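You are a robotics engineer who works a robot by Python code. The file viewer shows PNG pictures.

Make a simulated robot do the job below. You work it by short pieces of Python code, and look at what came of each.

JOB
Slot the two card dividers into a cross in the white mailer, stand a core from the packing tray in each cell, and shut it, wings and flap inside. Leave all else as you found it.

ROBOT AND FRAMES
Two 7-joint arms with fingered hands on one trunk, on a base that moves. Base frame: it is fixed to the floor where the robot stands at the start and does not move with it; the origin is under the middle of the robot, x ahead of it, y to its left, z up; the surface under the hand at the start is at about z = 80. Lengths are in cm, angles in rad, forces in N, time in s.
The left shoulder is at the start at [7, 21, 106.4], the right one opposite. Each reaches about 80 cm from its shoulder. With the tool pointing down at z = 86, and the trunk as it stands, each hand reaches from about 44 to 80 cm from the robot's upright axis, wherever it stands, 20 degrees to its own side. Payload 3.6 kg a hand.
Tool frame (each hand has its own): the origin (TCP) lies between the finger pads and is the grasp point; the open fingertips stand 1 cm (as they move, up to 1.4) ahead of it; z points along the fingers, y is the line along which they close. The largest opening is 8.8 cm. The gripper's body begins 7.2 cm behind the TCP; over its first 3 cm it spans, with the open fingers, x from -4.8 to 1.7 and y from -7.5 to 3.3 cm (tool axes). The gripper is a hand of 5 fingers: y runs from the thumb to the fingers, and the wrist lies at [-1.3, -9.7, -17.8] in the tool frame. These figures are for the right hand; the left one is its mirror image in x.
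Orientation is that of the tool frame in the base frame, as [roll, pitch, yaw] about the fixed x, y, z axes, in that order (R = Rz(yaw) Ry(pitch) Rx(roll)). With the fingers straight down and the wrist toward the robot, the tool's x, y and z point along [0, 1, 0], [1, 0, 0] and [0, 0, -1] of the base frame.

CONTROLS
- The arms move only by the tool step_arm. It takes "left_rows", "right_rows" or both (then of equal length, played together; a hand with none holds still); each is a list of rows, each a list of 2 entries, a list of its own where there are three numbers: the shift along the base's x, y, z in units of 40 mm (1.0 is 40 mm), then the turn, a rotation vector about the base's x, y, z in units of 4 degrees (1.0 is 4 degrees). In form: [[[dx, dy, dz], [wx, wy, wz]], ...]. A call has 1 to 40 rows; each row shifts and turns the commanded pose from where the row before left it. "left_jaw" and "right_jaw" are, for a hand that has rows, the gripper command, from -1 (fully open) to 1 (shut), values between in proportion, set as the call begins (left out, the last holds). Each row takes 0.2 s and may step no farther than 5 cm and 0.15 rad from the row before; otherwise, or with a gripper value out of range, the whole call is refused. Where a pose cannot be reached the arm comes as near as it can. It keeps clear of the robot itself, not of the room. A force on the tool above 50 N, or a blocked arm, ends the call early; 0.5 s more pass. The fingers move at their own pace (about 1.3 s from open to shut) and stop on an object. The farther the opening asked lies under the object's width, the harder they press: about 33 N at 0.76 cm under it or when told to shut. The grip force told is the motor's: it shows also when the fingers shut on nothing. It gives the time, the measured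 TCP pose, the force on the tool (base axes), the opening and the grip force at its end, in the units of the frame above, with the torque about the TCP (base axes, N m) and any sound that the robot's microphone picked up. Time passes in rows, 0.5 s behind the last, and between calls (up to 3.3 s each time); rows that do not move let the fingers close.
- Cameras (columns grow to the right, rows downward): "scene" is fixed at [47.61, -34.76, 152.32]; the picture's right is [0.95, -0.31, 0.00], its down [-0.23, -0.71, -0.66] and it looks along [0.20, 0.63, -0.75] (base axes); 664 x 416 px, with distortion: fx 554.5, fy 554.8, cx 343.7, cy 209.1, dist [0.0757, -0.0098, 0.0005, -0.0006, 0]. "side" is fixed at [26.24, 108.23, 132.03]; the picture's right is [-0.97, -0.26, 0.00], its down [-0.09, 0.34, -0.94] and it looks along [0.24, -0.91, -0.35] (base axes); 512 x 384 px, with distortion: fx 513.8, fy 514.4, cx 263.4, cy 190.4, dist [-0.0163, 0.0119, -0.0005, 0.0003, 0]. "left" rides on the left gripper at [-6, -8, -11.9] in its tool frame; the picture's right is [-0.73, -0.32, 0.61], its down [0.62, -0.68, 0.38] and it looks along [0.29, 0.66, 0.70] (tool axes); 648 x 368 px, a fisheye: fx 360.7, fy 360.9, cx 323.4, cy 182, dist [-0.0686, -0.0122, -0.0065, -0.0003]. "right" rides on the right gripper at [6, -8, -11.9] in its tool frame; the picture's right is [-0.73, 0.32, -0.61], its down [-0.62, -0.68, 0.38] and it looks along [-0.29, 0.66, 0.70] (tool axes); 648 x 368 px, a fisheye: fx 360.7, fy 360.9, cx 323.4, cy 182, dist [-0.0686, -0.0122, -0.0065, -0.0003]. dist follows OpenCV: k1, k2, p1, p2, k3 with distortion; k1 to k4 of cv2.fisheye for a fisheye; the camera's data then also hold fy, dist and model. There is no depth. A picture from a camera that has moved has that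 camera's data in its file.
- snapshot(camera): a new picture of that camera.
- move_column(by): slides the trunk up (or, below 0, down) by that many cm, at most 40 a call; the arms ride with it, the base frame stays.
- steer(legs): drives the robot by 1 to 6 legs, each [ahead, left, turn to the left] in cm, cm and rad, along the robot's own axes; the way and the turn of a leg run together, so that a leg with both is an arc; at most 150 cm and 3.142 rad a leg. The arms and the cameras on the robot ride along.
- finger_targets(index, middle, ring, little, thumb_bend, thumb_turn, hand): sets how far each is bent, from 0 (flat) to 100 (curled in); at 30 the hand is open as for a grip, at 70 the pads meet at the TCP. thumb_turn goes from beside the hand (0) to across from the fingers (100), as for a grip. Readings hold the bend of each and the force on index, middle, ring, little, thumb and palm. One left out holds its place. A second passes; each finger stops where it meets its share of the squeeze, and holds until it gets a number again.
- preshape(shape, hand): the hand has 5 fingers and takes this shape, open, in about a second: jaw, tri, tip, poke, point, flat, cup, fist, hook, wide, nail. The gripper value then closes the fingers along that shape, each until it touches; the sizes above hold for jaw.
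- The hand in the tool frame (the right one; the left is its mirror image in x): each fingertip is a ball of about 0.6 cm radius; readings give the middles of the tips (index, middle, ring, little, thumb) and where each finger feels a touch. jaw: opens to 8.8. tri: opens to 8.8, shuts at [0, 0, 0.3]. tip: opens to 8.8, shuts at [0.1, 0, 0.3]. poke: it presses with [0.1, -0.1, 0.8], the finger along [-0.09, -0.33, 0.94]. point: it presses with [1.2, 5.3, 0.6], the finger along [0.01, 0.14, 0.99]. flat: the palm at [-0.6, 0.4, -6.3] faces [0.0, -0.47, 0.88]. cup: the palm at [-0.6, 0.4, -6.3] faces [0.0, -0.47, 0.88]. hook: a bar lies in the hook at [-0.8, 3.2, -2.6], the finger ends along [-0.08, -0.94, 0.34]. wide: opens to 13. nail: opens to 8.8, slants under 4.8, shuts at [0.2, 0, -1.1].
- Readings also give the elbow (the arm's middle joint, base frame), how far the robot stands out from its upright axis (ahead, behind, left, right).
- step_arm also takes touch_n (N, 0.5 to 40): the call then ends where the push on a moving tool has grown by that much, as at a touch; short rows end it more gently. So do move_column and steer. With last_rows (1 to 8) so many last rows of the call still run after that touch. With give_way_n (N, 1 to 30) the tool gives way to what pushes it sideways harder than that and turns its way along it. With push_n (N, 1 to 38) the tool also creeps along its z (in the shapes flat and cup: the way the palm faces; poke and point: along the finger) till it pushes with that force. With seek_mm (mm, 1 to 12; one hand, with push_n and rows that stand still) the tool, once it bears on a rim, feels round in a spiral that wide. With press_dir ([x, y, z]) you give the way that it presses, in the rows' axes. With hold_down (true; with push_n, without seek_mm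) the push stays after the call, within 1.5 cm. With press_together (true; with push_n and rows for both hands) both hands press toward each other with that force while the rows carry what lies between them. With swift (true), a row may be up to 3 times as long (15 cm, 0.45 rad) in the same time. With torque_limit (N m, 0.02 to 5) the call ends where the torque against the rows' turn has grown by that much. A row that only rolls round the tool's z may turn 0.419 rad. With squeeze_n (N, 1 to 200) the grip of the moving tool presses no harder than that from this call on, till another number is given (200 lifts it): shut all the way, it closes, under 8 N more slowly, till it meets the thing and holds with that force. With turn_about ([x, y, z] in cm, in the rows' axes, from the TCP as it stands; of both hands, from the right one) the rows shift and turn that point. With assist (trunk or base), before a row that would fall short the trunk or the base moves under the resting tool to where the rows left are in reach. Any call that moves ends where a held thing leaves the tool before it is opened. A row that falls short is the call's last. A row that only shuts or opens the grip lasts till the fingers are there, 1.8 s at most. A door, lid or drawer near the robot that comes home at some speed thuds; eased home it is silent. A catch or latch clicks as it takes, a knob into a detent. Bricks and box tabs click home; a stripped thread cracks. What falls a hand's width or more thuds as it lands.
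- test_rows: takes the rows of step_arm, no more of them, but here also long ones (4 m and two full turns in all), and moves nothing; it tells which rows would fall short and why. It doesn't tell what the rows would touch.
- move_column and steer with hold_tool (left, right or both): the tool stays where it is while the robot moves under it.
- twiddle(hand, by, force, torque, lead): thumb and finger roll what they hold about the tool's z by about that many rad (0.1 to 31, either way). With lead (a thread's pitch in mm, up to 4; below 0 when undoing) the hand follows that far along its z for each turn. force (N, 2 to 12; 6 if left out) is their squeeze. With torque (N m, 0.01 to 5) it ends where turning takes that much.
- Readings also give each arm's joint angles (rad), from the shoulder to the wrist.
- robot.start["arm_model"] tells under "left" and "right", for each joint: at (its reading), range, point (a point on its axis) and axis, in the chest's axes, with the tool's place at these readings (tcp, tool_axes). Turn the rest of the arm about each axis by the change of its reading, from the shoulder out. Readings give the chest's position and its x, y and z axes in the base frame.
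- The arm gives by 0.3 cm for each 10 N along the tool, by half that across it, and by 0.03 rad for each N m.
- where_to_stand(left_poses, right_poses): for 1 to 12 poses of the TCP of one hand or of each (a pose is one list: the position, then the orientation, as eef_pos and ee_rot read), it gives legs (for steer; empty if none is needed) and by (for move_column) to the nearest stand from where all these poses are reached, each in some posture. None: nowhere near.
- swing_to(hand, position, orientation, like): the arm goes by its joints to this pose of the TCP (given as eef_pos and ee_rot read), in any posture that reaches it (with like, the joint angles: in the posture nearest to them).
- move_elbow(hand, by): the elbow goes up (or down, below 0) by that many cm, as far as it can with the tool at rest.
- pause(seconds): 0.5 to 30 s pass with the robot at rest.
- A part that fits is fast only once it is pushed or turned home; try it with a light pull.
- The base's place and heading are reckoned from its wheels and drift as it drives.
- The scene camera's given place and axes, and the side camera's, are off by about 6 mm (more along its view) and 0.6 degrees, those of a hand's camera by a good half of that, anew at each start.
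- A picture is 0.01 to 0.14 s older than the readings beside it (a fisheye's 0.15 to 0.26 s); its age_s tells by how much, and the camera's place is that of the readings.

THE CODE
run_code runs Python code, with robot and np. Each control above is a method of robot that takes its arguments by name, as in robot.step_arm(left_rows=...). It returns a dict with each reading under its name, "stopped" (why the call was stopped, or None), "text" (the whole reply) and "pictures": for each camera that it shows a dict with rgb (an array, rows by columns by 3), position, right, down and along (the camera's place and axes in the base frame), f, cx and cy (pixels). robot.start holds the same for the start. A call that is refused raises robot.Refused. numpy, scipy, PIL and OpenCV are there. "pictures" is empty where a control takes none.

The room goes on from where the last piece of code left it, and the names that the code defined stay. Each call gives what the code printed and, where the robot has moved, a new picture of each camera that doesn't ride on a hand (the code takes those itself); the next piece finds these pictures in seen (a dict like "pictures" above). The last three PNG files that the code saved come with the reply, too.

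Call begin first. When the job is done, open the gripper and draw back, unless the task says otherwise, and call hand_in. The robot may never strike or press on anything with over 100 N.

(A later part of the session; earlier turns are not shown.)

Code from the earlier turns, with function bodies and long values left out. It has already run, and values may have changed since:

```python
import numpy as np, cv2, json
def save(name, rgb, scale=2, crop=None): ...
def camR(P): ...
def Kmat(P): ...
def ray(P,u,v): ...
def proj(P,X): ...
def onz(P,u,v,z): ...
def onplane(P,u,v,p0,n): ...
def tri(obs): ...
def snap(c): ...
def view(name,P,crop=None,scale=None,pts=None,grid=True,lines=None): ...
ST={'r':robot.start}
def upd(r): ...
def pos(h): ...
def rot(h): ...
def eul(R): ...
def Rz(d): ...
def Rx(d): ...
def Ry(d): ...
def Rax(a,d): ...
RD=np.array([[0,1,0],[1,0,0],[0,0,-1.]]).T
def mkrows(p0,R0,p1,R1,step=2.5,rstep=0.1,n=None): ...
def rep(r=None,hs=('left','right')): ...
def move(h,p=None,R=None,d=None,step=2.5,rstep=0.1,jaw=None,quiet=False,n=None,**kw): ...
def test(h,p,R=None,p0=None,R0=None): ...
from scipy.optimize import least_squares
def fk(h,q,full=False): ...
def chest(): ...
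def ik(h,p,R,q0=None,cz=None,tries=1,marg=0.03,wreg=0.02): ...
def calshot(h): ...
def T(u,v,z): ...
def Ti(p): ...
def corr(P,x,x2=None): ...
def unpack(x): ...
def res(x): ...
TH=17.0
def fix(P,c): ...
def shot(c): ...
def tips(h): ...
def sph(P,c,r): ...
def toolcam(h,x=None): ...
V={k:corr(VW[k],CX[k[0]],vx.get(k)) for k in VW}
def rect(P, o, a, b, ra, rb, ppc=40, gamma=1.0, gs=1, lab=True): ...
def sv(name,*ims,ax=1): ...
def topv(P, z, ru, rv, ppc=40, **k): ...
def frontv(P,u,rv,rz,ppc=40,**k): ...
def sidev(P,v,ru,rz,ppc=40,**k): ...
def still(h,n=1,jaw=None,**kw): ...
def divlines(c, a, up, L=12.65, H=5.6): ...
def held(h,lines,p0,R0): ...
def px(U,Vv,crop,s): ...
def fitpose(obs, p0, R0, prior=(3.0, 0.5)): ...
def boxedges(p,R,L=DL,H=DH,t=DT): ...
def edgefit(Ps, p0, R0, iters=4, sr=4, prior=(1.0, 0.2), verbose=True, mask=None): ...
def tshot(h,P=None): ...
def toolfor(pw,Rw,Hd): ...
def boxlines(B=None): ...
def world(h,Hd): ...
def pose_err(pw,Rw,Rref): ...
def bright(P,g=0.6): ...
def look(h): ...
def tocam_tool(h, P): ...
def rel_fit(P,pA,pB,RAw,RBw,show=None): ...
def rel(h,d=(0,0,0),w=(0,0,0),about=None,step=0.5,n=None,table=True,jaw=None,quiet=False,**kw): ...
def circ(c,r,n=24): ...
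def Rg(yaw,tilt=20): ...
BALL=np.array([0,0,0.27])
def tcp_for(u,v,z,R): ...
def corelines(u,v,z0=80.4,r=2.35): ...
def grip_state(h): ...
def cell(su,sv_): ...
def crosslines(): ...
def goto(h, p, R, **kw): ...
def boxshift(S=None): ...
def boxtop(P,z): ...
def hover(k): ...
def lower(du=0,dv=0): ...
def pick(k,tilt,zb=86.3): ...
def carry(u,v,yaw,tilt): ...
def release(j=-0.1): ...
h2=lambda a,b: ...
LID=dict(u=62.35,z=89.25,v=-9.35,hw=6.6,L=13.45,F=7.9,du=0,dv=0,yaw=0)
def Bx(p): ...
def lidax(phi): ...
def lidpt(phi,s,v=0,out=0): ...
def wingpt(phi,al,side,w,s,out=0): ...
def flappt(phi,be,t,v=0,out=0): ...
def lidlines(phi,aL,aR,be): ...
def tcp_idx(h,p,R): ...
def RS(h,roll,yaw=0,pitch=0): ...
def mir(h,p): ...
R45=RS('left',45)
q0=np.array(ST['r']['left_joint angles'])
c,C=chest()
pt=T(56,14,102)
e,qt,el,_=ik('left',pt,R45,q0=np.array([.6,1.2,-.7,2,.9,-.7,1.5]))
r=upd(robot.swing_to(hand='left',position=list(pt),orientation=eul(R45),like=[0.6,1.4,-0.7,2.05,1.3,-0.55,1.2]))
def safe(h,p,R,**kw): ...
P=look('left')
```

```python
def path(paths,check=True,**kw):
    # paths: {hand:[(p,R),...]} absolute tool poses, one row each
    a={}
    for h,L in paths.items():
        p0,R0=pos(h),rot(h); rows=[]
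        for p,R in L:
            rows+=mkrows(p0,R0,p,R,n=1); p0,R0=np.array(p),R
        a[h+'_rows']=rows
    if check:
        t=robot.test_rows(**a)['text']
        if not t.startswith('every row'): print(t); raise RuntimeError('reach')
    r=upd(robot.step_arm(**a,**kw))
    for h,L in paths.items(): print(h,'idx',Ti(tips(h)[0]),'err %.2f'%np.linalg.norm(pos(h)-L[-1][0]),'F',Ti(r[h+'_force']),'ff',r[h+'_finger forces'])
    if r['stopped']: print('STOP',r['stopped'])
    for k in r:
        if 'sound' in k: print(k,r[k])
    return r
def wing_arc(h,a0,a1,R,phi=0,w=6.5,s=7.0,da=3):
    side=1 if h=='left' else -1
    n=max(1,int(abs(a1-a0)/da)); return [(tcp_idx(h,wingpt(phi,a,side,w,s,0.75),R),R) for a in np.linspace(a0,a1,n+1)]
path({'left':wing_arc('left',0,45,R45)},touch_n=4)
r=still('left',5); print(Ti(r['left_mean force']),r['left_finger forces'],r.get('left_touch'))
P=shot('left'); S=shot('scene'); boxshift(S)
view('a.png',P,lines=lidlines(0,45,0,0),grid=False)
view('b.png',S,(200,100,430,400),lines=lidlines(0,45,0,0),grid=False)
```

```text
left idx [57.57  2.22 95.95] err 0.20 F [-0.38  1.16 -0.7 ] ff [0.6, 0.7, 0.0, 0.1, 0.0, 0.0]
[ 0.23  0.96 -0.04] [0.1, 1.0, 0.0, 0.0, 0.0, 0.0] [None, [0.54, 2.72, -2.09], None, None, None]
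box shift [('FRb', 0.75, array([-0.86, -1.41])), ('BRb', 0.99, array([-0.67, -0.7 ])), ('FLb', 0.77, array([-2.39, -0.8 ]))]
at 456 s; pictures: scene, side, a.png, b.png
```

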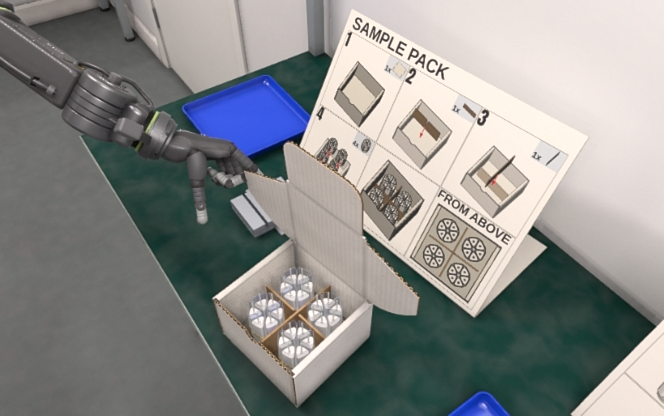

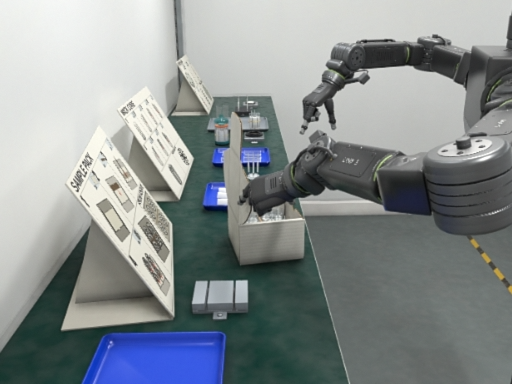

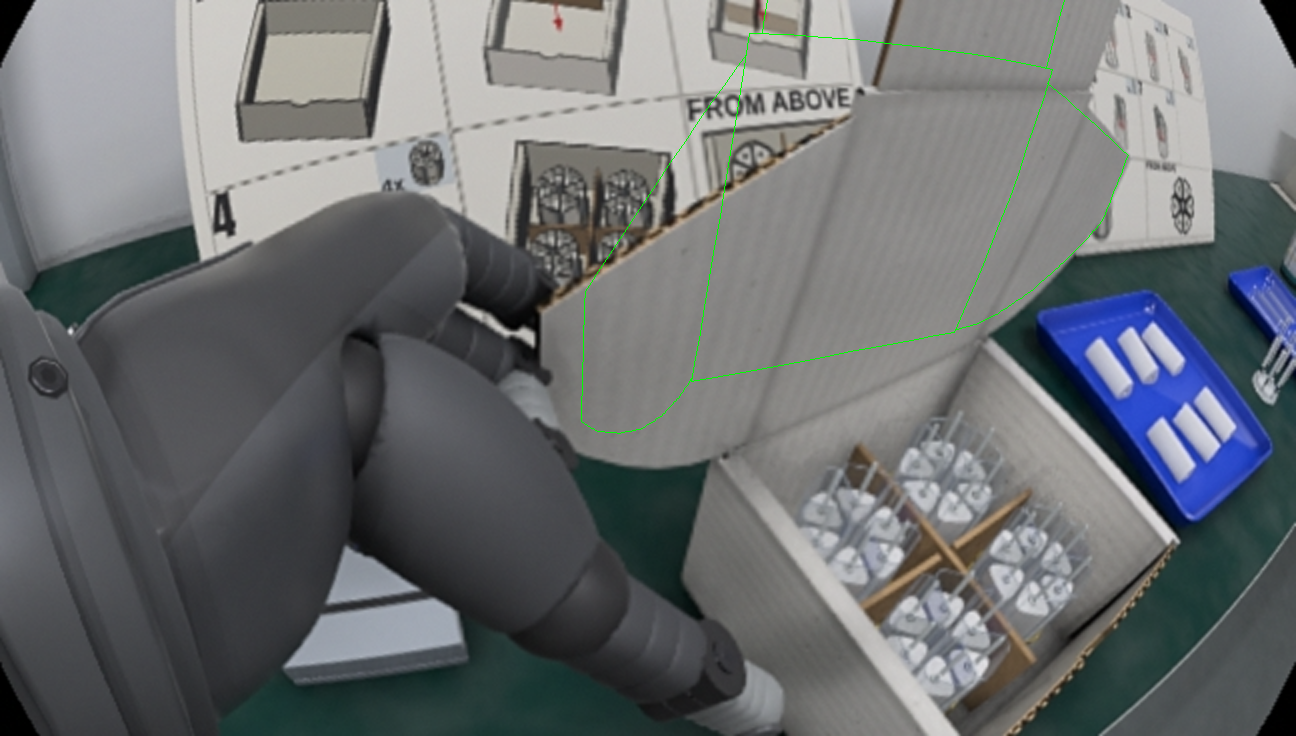

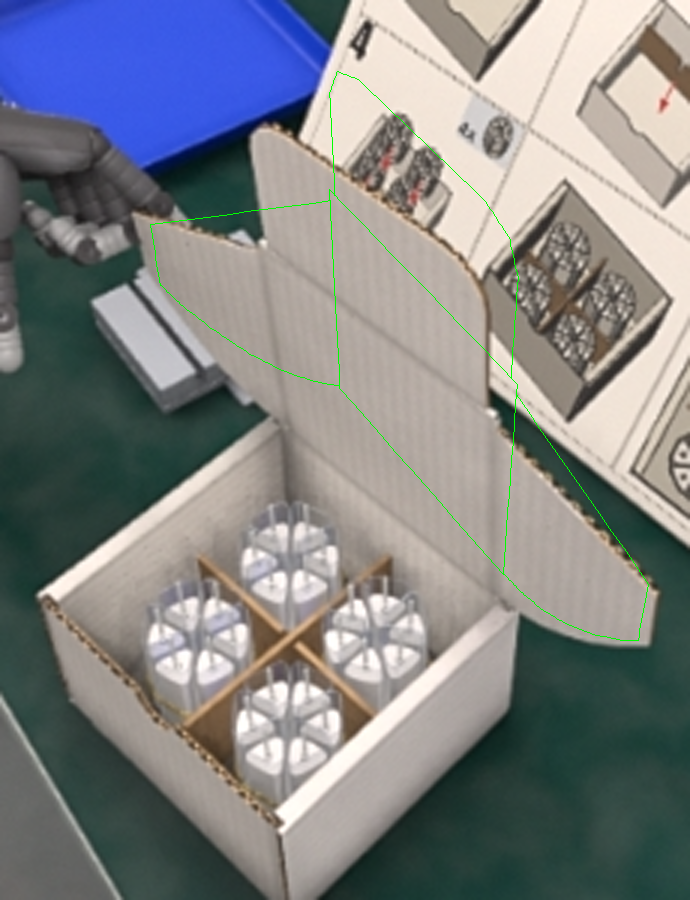

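```python
rel('left',(1.0,1.0,0),step=0.5)
rel('left',(0,7,2),step=1.5)
from scipy.ndimage import map_coordinates
BO=dict(u0=48.27,u1=62.5,v0=-17.17,v1=-1.5,z0=79.95,z1=89.15)
def bodyedges():
    B=BO; c=[(B['u0'],B['v0']),(B['u1'],B['v0']),(B['u1'],B['v1']),(B['u0'],B['v1'])]; E=[]
    for i in range(4):
        a,b=c[i],c[(i+1)%4]
        E+=[((*a,B['z0']),(*b,B['z0'])),((*a,B['z0']),(*a,B['z1']))]
        if i in(0,2): E+=[((*a,B['z1']),(*b,B['z1']))]
    return [(np.array(a),np.array(b)) for a,b in E]
def bodylines(): return [(T(*Bx(a)),T(*Bx(b))) for a,b in bodyedges()]
def fitbox(Ps,sr=6,verbose=True,apply=True):
    x0=np.array([LID['du'],LID['dv'],LID['yaw']]); x=x0.copy(); c=np.array([55.35,-9.35,0])
    W=lambda x,l:((l-c)@Rz(x[2]).T+c+np.array([x[0],x[1],0]))@Rz(TH).T
    for it in range(4):
        M=[]
        for P in Ps:
            im=P['rgb'].astype(np.float32); r=cv2.GaussianBlur(im[...,0],(0,0),.5); g=im[...,1]-im[...,0]; m=[]
            cen=proj(P,W(x,np.array([[55.35,-9.35,84.5]])))[0]
            hull=cv2.convexHull(proj(P,W(x,np.concatenate([np.linspace(a,b,5) for a,b in bodyedges()]))).astype(np.float32))
            for a,b in bodyedges():
                for t in np.linspace(.08,.92,14):
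                    l=a+t*(b-a); q=proj(P,W(x,np.array([l,l+.01*(b-a)])))
                    if not(sr+6<q[0][0]<r.shape[1]-sr-6 and sr+6<q[0][1]<r.shape[0]-sr-6): continue
                    if cv2.pointPolygonTest(hull,(float(q[0][0]),float(q[0][1])),True)>2.5: continue
                    tg=q[1]-q[0]; tg/=np.linalg.norm(tg); nn=np.array([-tg[1],tg[0]]); nn*=np.sign(nn@(q[0]-cen))
                    s=np.arange(-sr-2,sr+2.01,.25); co=[q[0][1]+s*nn[1],q[0][0]+s*nn[0]]
                    pr=map_coordinates(r,co,order=1); pg=map_coordinates(g,co,order=1); d=pr[:-8]-pr[8:]; k=np.argmax(d)
                    if d[k]<35 or k in(0,len(d)-1) or pg[min(k+14,len(pg)-1)]<7 or pr[min(k+14,len(pg)-1)]>70 or pr[max(k-4,0)]<75: continue
                    w=np.clip(d[max(k-4,0):k+5]-.5*d[k],0,None); m.append((l,q[0]+(s[4:-4][max(k-4,0):k+5]@w)/w.sum()*nn,nn))
            M.append(m)
        def f(x): return np.concatenate([((proj(P,W(x,np.array([k[0] for k in m])))-np.array([k[1] for k in m]))*np.array([k[2] for k in m])).sum(1) for P,m in zip(Ps,M) if m]+[(x-x0)*.2])
        o=least_squares(f,x,loss='soft_l1',f_scale=.6); x=o.x; sr=max(2.5,sr*.65)
    if verbose: print('box du,dv,yaw',x,'n',[len(m) for m in M],'med res %.2f'%np.median(abs(o.fun)))
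    if apply: LID['du'],LID['dv'],LID['yaw']=x
    return x
print('reference:'); fitbox([V['S1']],apply=False); fitbox([V['L2'],V['L3'],V['R3']],apply=False)
P=look('left'); S=shot('scene'); D=shot('side')
FR=Ti(onz(S,296,406,80)); BR=Ti(onz(S,370,335,80)); print(FR,BR)
yaw=np.degrees(np.arctan2(BR[1]-FR[1],BR[0]-FR[0])); LID['yaw']=yaw; LID['du']=LID['dv']=0
d=FR-Bx((48.27,-17.17,80)); LID['du'],LID['dv']=d[:2]; print(LID)
fitbox([S]); fitbox([P],apply=False)
view('a.png',P,lines=lidlines(0,0,0,0)+bodylines(),grid=False)
view('b.png',S,(190,100,430,416),lines=lidlines(0,0,0,0)+bodylines(),grid=False)
```

```text
rel left [54.36  3.55 96.4 ] F [ 0.16 -0.15 -0.4 ] stop: None []
rel left [54.32 10.46 98.37] F [-0.38  1.48  0.1 ] stop: None []
reference:
box du,dv,yaw [-0.05  0.11 -0.43] n [65] med res 0.14
box du,dv,yaw [0.01 0.07 0.2 ] n [64, 71, 55] med res 0.35
[ 47.89 -20.05  80.  ] [ 62.1  -17.57  80.  ]
{'u': 62.35, 'z': 89.25, 'v': -9.35, 'hw': 6.6, 'L': 13.45, 'F': 7.9, 'du': np.float64(-1.8313651480721447), 'dv': np.float64(-1.777724887317131), 'yaw': np.float64(9.904937458287346)}
box du,dv,yaw [-1.91 -1.88 10.42] n [70] med res 0.23
box du,dv,yaw [-2.14 -1.93  9.59] n [39] med res 0.23
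at 459 s; pictures: scene, side, a.png, b.png
```

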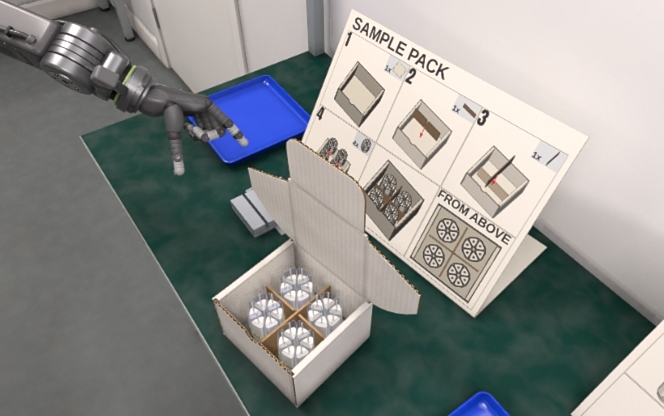

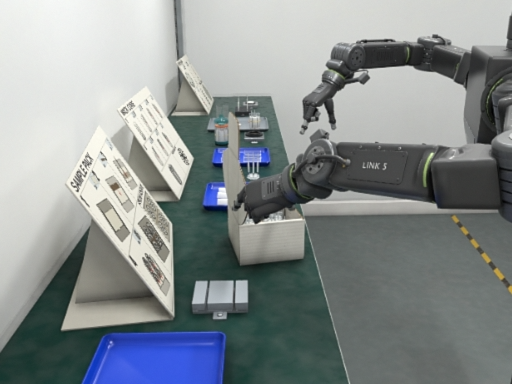

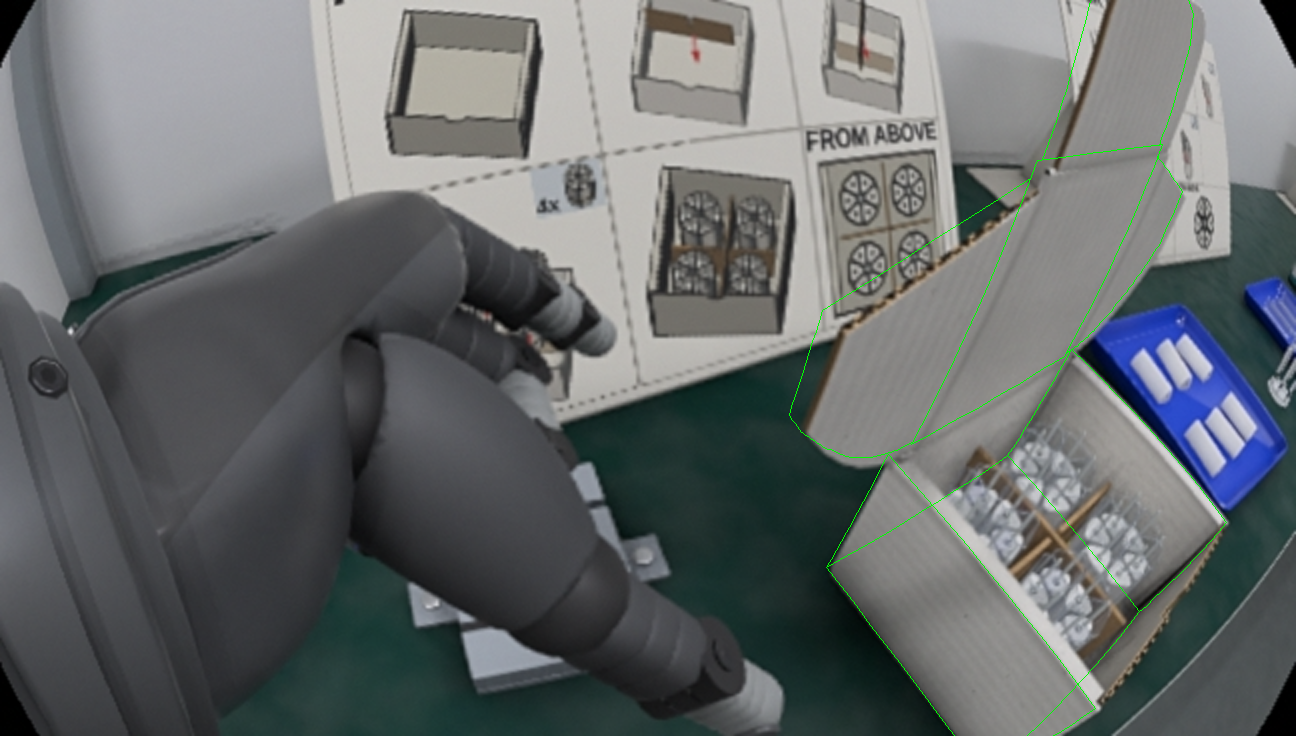

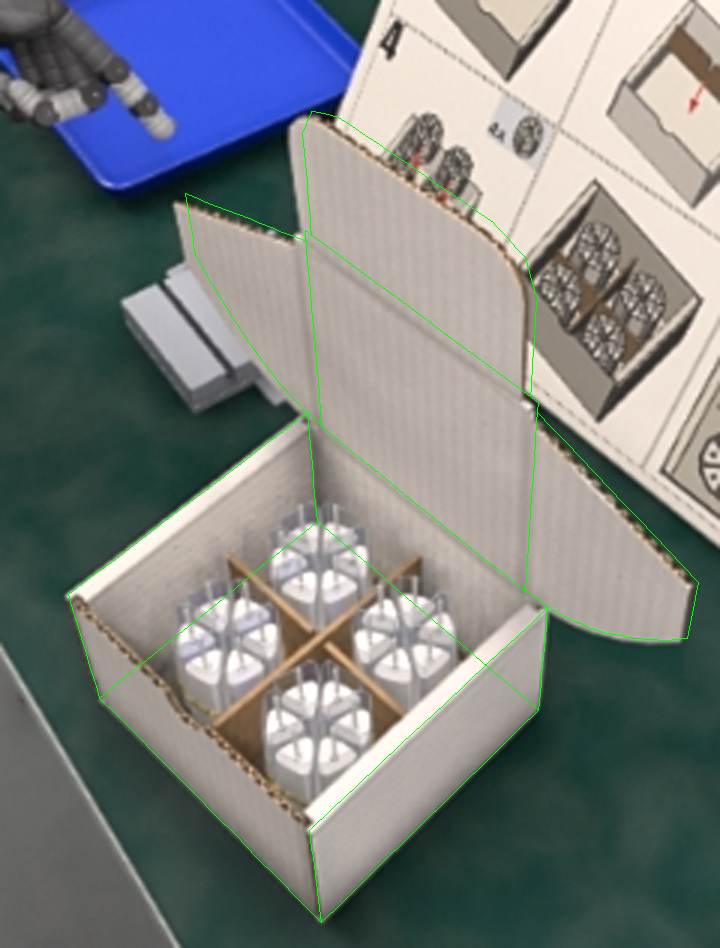

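```python
LID['du'],LID['dv'],LID['yaw']=-2.0,-1.93,10.2
def RF(pitch=8): return Rz(TH+LID['yaw'])@Ry(-pitch)@RD
upd(robot.preshape(shape='tri',hand='right')); still('right',1,0.5)
g=Bx((48.42,-13.2,88.3)); print(g)
R=RF(); print(ik('right',T(*g)-R@BALL,R)[:3])
safe('right',T(g[0],g[1],97),R)
safe('right',T(g[0],g[1],91.5)-R@BALL,R,step=1.5)
P=look('right'); fitbox([P],apply=False)
view('a.png',P,(100,60,460,368),lines=bodylines()+[(T(*Bx((48.42,-16,89.45))),T(*Bx((48.42,-2.5,89.45))))],grid=False)
rep(hs=('right',))
```

```text
[ 47.21 -16.3   88.3 ]
(np.float64(0.001494065269934817), array([ 1.34,  0.61, -1.71,  2.01,  0.54, -1.03,  1.23]), array([ 32.95, -36.35, 110.44]))
box du,dv,yaw [-1.89 -1.93 11.05] n [30] med res 0.05
t 466.1 stopped: None
  right p [49.83, -1.91, 91.64] rot [3.005, 0.002, 2.045] F [0.2, -0.2, -0.1] open 2.27 gf 0.1 ff [0.1, 0.0, 0.1, 0.0, 0.0, 0.0]
     q [1.508, 0.618, -1.812, 2.056, 0.618, -1.007, 1.302] elbow [33.5, -36.63, 114.88]
at 466 s; pictures: scene, side, a.png
```

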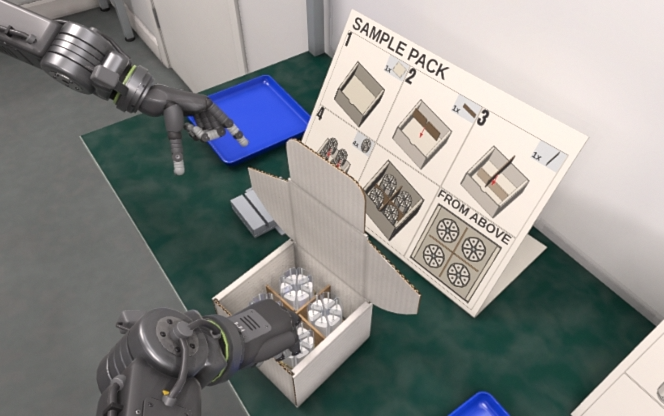

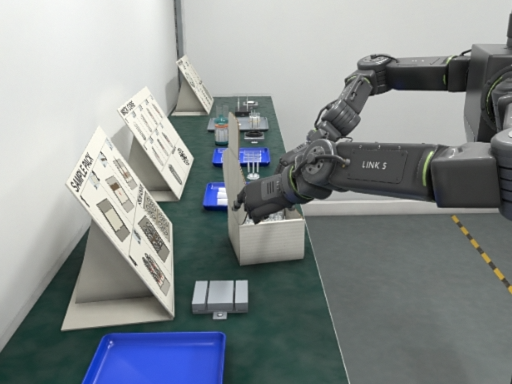

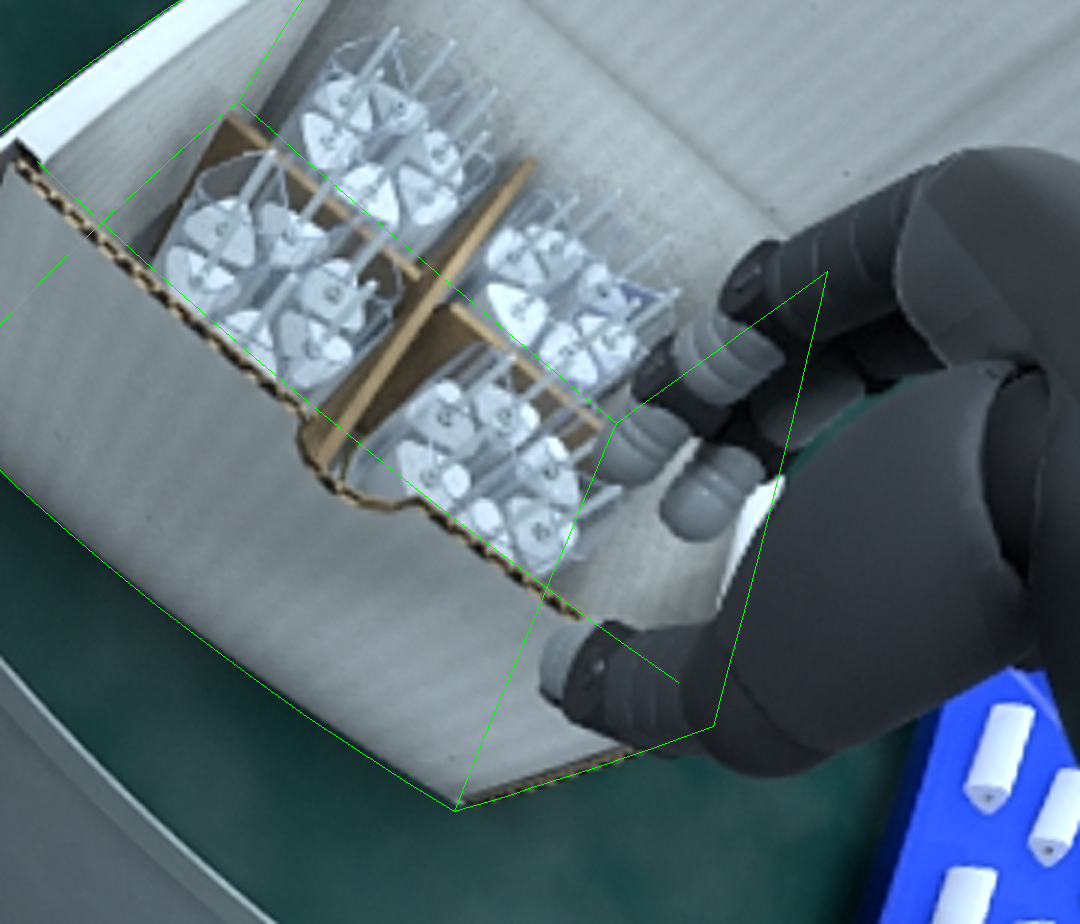

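```python
safe('right',T(g[0],g[1],88.25)-R@BALL,R,step=0.6,touch_n=3)
still('right',1,0.8,squeeze_n=18)
still('right',4,1,squeeze_n=18); grip_state('right')
b0=Ti(pos('right')+rot('right')@BALL); print(b0)
rel('right',np.array([48.42,-13.2,88.3])-g+np.array([0,0,-0.02]),(0,0,-10.5),about=T(*b0),n=14,touch_n=6)
still('right',3); grip_state('right')
LID['du']=LID['dv']=LID['yaw']=0
P=shot('right'); S=shot('scene'); Pl=shot('left')
fitbox([P],apply=False); fitbox([Pl],apply=False);  fitbox([S],apply=False); fitbox([P,Pl,S])
view('a.png',P,(0,0,460,368),lines=bodylines(),grid=False)
view('b.png',Pl,lines=bodylines()+lidlines(2,3,0,0),grid=False)
```

```text
open 0.18 gf 17.9 ff [7.4, 9.1, 0.0, 0.0, 16.4, 0.0] tips [[0.52, 0.58, 0.34], [-0.2, -0.41, 0.21]] touch [[0.38, 0.19, 0.25], [-1.19, 0.33, 0.19], None, None, [-0.25, -0.06, 0.27]] meanF [0.2, 0.12, 0.18]
[ 47.24 -16.43  88.2 ]
rel right [ 48.31 -13.08  88.42] F [-0.32 -1.05 -0.6 ] stop: None []
open 0.04 gf 18.5 ff [8.2, 8.8, 0.1, 0.0, 16.7, 0.0] tips [[0.35, 0.46, 0.25], [-0.2, -0.41, 0.21]] touch [[0.37, 0.15, 0.21], [-0.52, 0.26, 0.19], None, None, [-0.21, -0.06, 0.16]] meanF [-0.69, -0.94, 0.15]
box du,dv,yaw [0.12 0.08 2.44] n [25] med res 0.21
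box du,dv,yaw [0.04 0.07 1.85] n [51] med res 0.32
box du,dv,yaw [0.02 0.16 1.64] n [58] med res 0.24
box du,dv,yaw [0.06 0.09 2.01] n [26, 49, 59] med res 0.40
at 475 s; pictures: scene, side, a.png, b.png
```

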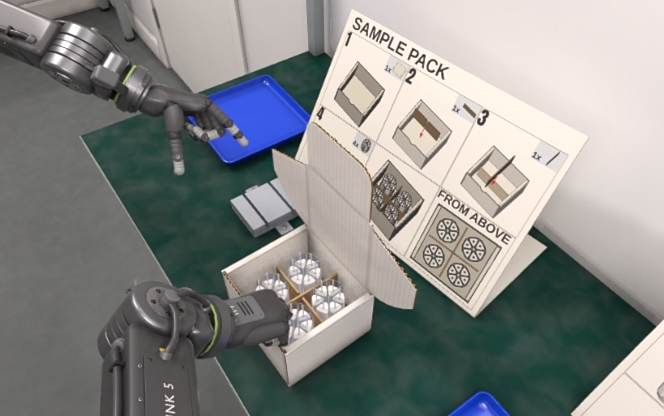

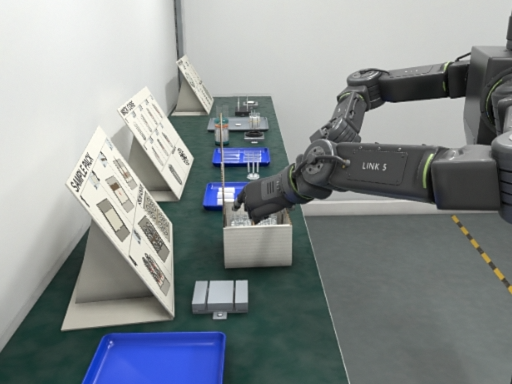

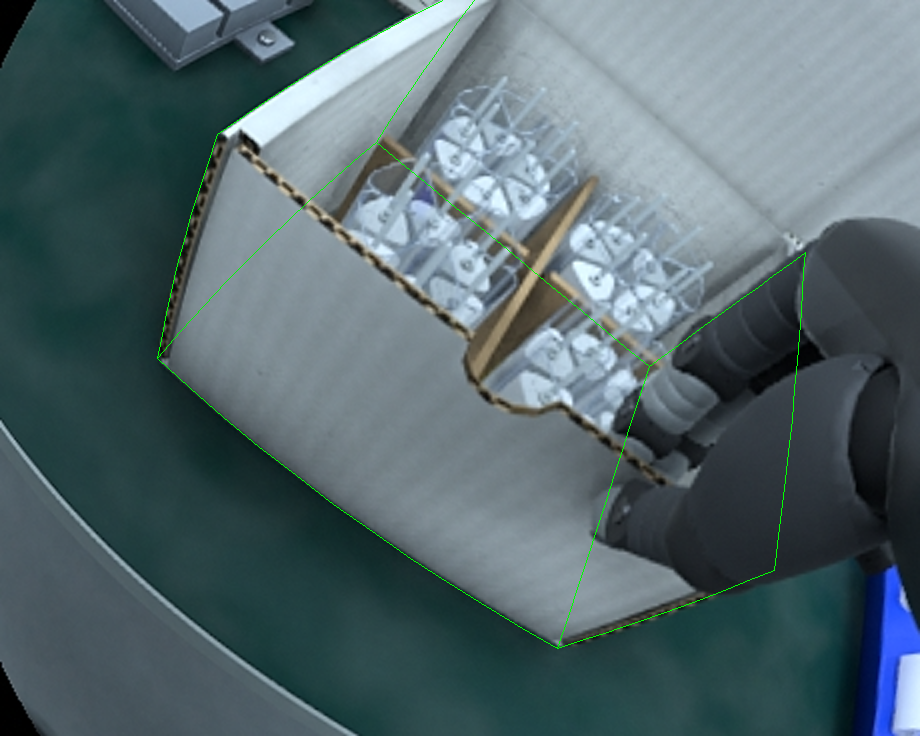

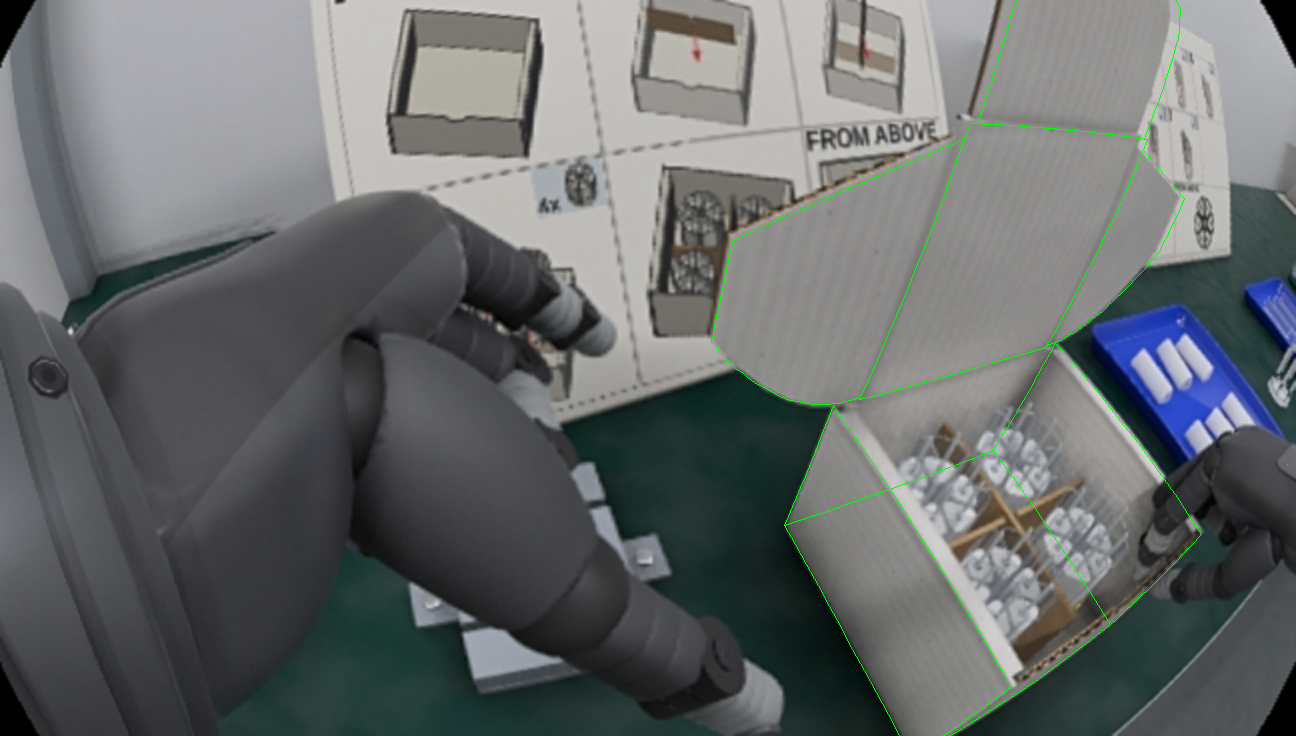

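```python
b0=pos('right')+rot('right')@BALL
rel('right',(0,0.25,0),(0,0,-2.5),about=b0,n=4,touch_n=6)
still('right',2,1,squeeze_n=25)
r=still('right',6,push_n=8,press_dir=[0,0,-1],hold_down=True); grip_state('right'); print(Ti(pos('right')))
Pl=look('left'); S=shot('scene'); fitbox([Pl,S])
safe('left',tcp_idx('left',wingpt(0,0,1,11,7.5,1.5),R45),R45,step=1.5)
safe('left',tcp_idx('left',wingpt(0,0,1,6.8,7.0,1.3),R45),R45,step=1,touch_n=3)
path({'left':wing_arc('left',0,45,R45,w=6.8)},touch_n=6)
r=still('left',5); print(Ti(r['left_mean force']),r['left_finger forces'],r.get('left_touch'),'right',Ti(r['right_mean force']),Ti(pos('right')))
P=shot('left'); S=shot('scene'); fitbox([P,S])
view('a.png',P,lines=lidlines(0,45,0,0),grid=False)
view('b.png',S,(200,100,430,400),lines=lidlines(0,45,0,0),grid=False)
```

```text
rel right [ 48.28 -12.83  88.44] F [-0.9  -0.56 -0.6 ] stop: None []
open 0.02 gf 24.9 ff [7.5, 14.5, 0.0, 0.0, 23.6, 0.0] tips [[0.72, 0.48, 0.31], [-0.25, -0.33, 0.11]] touch [[0.78, 0.11, 0.22], [-0.74, 0.36, 0.22], None, None, [-0.1, -0.03, 0.2]] meanF [-0.72, -1.45, 6.68]
[ 48.26 -12.69  88.2 ]
box du,dv,yaw [0.08 0.31 0.92] n [53, 57] med res 0.22
left idx [57.32  2.78 96.03] err 0.15 F [ 0.57  1.18 -1.8 ] ff [1.8, 0.0, 0.1, 0.0, 0.0, 0.0]
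[ 1.35  0.87 -0.33] [1.1, 0.0, 0.0, 0.1, 0.0, 0.1] [[-0.17, 3.88, 0.58], None, None, None, None] right [-1.19 -0.99  7.86] [ 48.36 -12.77  88.21]
box du,dv,yaw [0.05 0.39 1.01] n [37, 57] med res 0.27
at 492 s; pictures: scene, side, a.png, b.png
```

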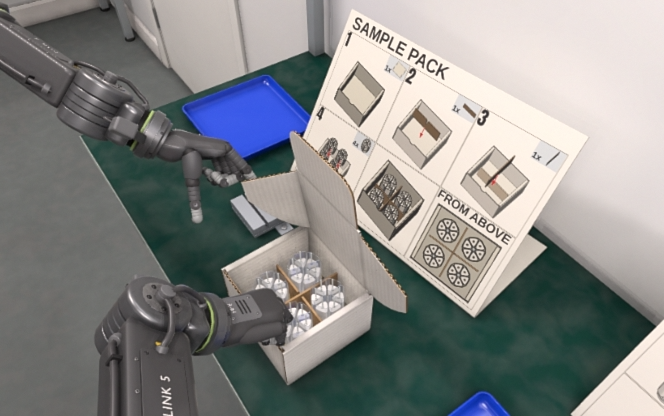

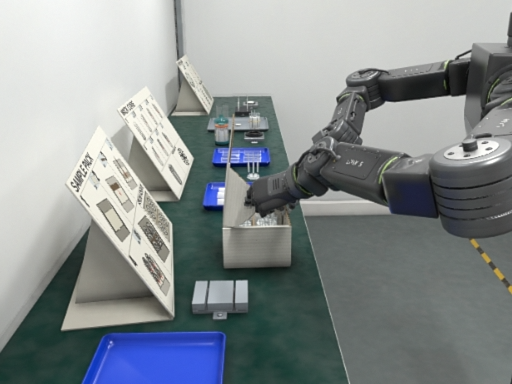

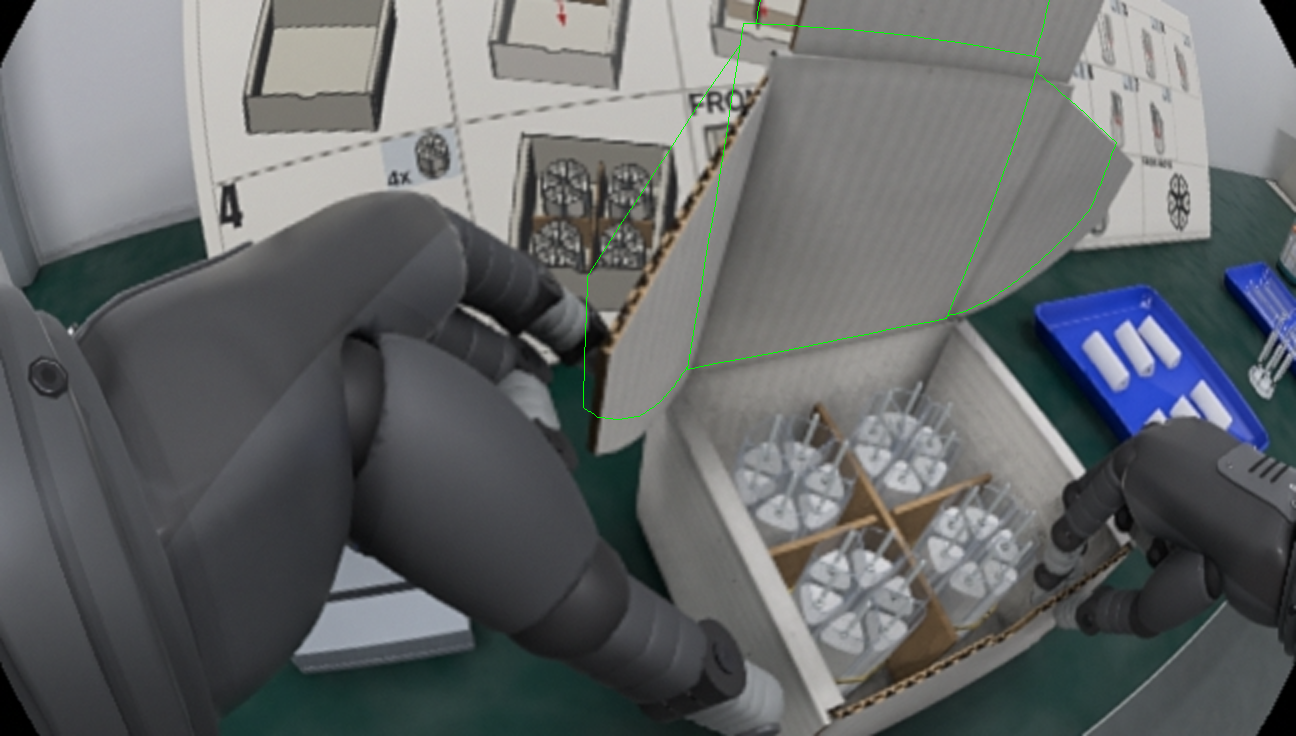

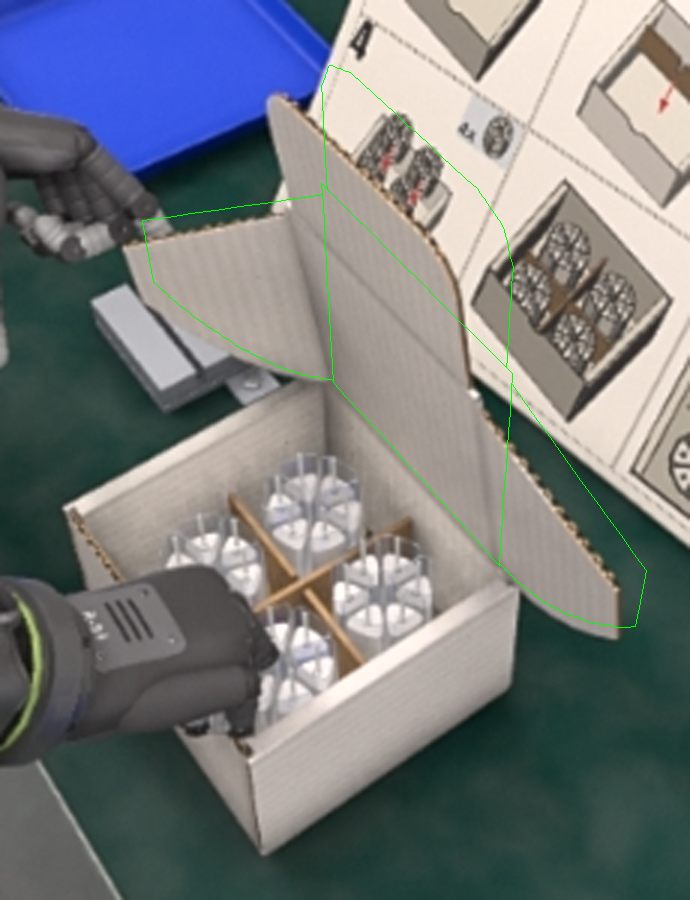

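```python
ANG=dict(phi=0,aL=0,aR=0,be=0)
def feat(n,a):
    phi,aL,aR,be=a
    return {'TL':lidpt(phi,13.45,6.6),'TR':lidpt(phi,13.45,-6.6),'LWt':wingpt(phi,aL,1,8.35,9.9),'LWb':wingpt(phi,aL,1,8.35,5.9),
            'RWt':wingpt(phi,aR,-1,8.35,9.9),'RWb':wingpt(phi,aR,-1,8.35,5.9),'FL':flappt(phi,be,7.25,5.55),'FR':flappt(phi,be,7.25,-5.55)}[n]
def fitang(obs,**init):
    ANG.update(init); a0=np.array(list(ANG.values()),float)
    o=least_squares(lambda a:np.r_[np.concatenate([proj(P,T(*feat(n,a)))[0]-np.array(uv) for P,n,uv in obs]),(a-a0)*.01],a0)
    ANG.update(zip(ANG,o.x.round(1))); print({k:float(v) for k,v in ANG.items()},'res',abs(o.fun[:-4]).max().round(1))
c=(200,100)
fitang([(S,'TL',px(287,207,c,3)),(S,'TR',px(474,393,c,3)),(S,'LWt',px(126,245,c,3)),(S,'RWt',px(618,592,c,3)),(P,'TL',h2(775,55)),(P,'LWt',h2(608,347)),(P,'LWb',h2(595,452))],aL=40,phi=8)
def to_wing(p,phi,al,side):
    o=wingpt(phi,al,side,0,0); return np.array([(np.array(p)-o)@(wingpt(phi,al,side,*k)-o) for k in((1,0,0),(0,1,0),(0,0,1))])
print('finger in wing (w,s,out)',to_wing(Ti(tips('left')[0]),ANG['phi'],ANG['aL'],1))
```

```text
{'phi': 7.7, 'aL': 45.6, 'aR': 0.7, 'be': 0.0} res 3.3
finger in wing (w,s,out) [6.44 7.5  0.68]
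at 492 s; pictures: none, as the robot has not moved
```

```python
def wing_arc2(h,a0,a1,p0,p1,R,w=6.4,s=7.3,da=3,out=0.7):
    side=1 if h=='left' else -1
    n=max(1,int(abs(a1-a0)/da)); return [(tcp_idx(h,wingpt(p,a,side,w,s,out),R),R) for a,p in zip(np.linspace(a0,a1,n+1),np.linspace(p0,p1,n+1))][1:]
path({'left':wing_arc2('left',45.6,92,7.7,4,R45)},touch_n=6)
r=still('left',5); print(Ti(r['left_mean force']),r['left_finger forces'],'right',Ti(r['right_mean force']),Ti(pos('right')))
P1=shot('left'); Sa=shot('scene')
view('a.png',Sa,(200,100,430,400),lines=lidlines(4,92,0,0),grid=False)
path({'left':wing_arc2('left',92,50,4,4,R45,out=1.0)},touch_n=6)
r=still('left',5); print(Ti(r['left_mean force']),r['left_finger forces'])
P=shot('left'); S=shot('scene'); fitbox([P,S])
view('b.png',S,(200,100,430,400),lines=lidlines(4,70,0,0),grid=False)
view('c.png',P,lines=lidlines(4,70,0,0),grid=False)
```

```text
left idx [54.6  -2.15 96.22] err 0.22 F [-0.35  1.26  0.3 ] ff [1.3, 0.1, 0.0, 0.0, 0.0, 0.0]
[0.12 0.91 0.32] [0.8, 0.1, 0.0, 0.1, 0.0, 0.0] right [-0.06 -0.72  7.52] [ 48.37 -12.76  88.2 ]
left idx [57.21  2.6  95.95] err 0.35 F [ 0.05 -0.54 -0.2 ] ff [0.0, 0.0, 0.1, 0.1, 0.1, 0.0]
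[0.2  0.07 0.14] [0.0, 0.0, 0.0, 0.0, 0.1, 0.0]
box du,dv,yaw [0.1  0.45 1.34] n [44, 56] med res 0.43
at 510 s; pictures: scene, side, a.png, b.png, c.png
```

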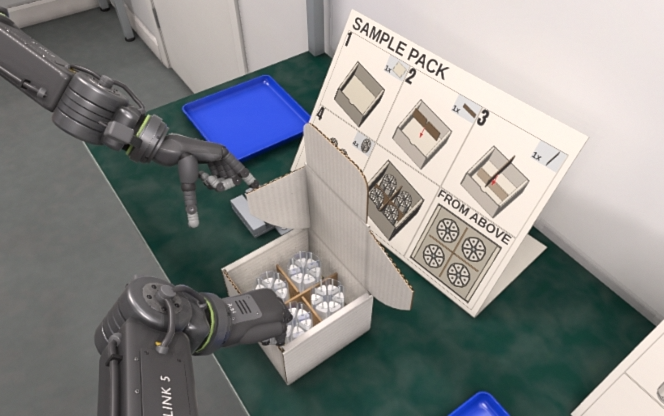

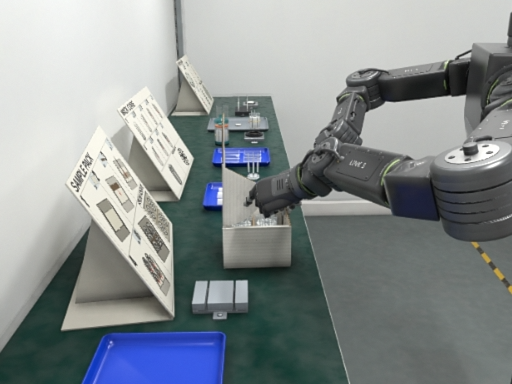

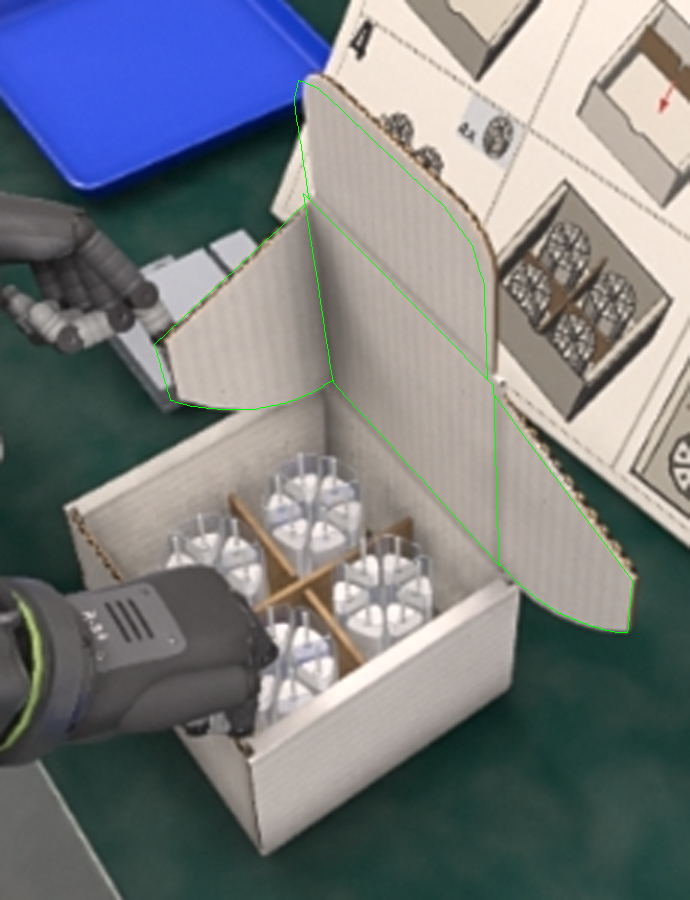

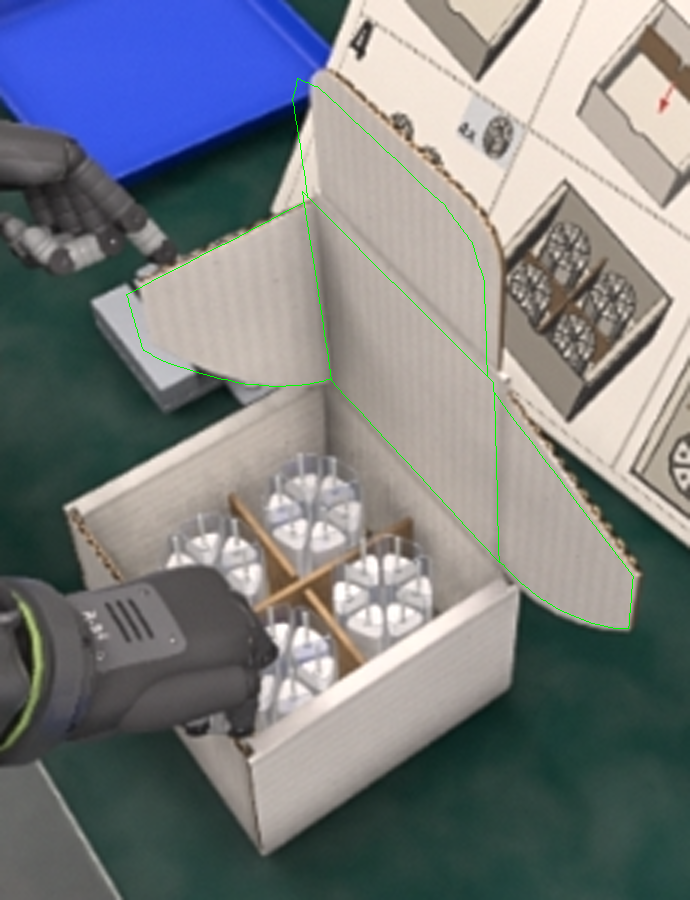

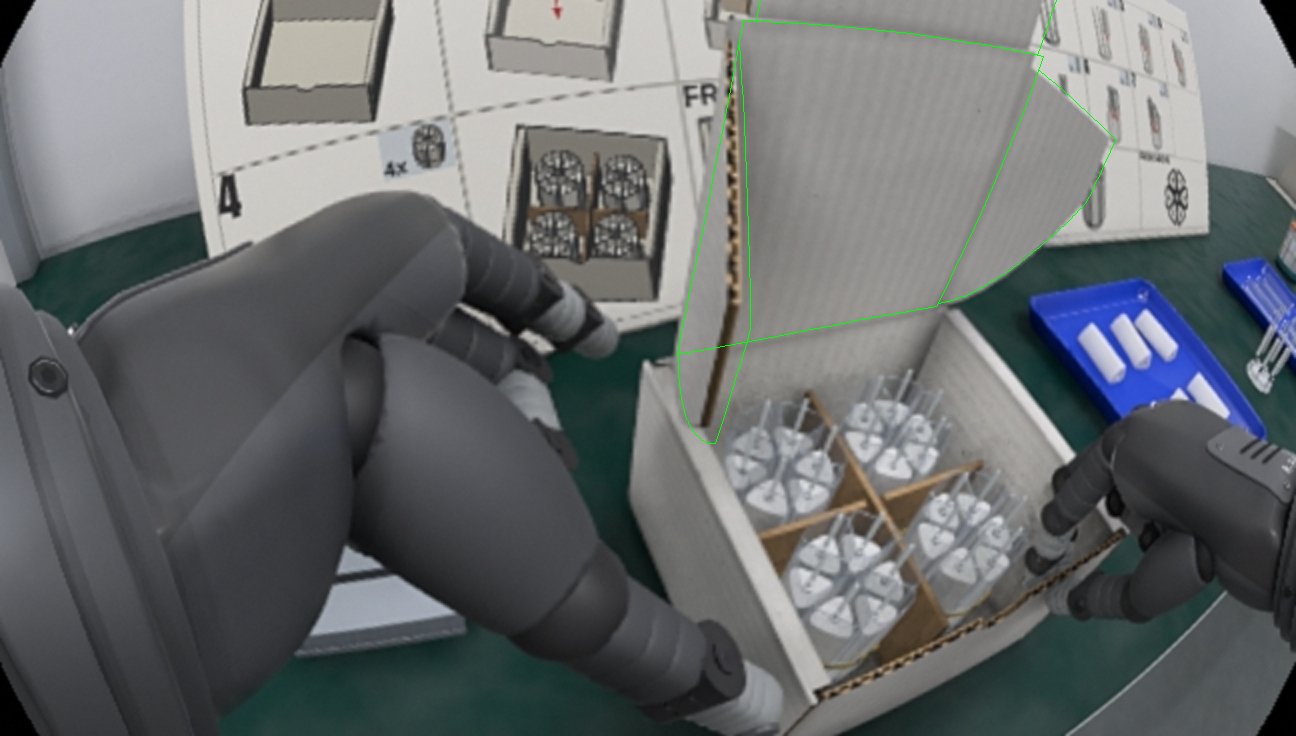

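```python
c=(200,100)
fitang([(Sa,'TL',px(311,200,c,3)),(Sa,'TR',px(500,383,c,3)),(Sa,'LWt',px(167,336,c,3)),(Sa,'LWb',px(178,402,c,3))],aL=92,phi=3)
held_a=ANG['aL']
fitang([(S,'TL',px(316,197,c,3)),(S,'TR',px(506,377,c,3)),(S,'LWt',px(138,288,c,3)),(S,'LWb',px(152,345,c,3)),(P,'TL',h2(735,22)),(P,'LWt',h2(734,303)),(P,'LWb',h2(706,426))],aL=70,phi=2)
path({'left':wing_arc2('left',52,108,2,2,R45,w=6.6)},touch_n=6)
r=still('left',5); print(Ti(r['left_mean force']),r['left_finger forces'],r.get('left_touch'),'right',Ti(r['right_mean force']),Ti(pos('right')))
Sa=shot('scene'); view('a.png',Sa,(200,100,430,400),lines=lidlines(2,108,0,0),grid=False)
path({'left':wing_arc2('left',108,68,2,2,R45,w=6.6,out=1.0)},touch_n=6)
r=still('left',5); print(Ti(r['left_mean force']),r['left_finger forces'])
P=shot('left'); S=shot('scene'); fitbox([P,S])
view('b.png',S,(200,100,430,400),lines=lidlines(2,85,0,0),grid=False)
view('c.png',P,lines=lidlines(2,85,0,0),grid=False)
```

```text
{'phi': 2.5, 'aL': 94.8, 'aR': 0.7, 'be': 0.0} res 4.1
{'phi': 1.8, 'aL': 68.6, 'aR': 0.7, 'be': 0.0} res 4.1
left idx [54.85 -3.84 96.35] err 0.14 F [0.99 0.85 0.5 ] ff [0.9, 0.1, 0.0, 0.0, 0.0, 0.0]
[-0.08  0.85  0.09] [0.8, 0.1, 0.0, 0.0, 0.0, 0.0] [[-0.35, 4.66, 0.83], None, None, None, None] right [-0.18 -0.53  7.86] [ 48.37 -12.76  88.2 ]
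left idx [55.86  1.11 96.38] err 0.15 F [0.98 0.12 1.1 ] ff [0.0, 0.0, 0.0, 0.0, 0.0, 0.0]
[ 0.03  0.09 -0.34] [0.0, 0.0, 0.1, 0.1, 0.0, 0.0]
box du,dv,yaw [0.03 0.38 0.93] n [41, 56] med res 0.41
at 527 s; pictures: scene, side, a.png, b.png, c.png
```

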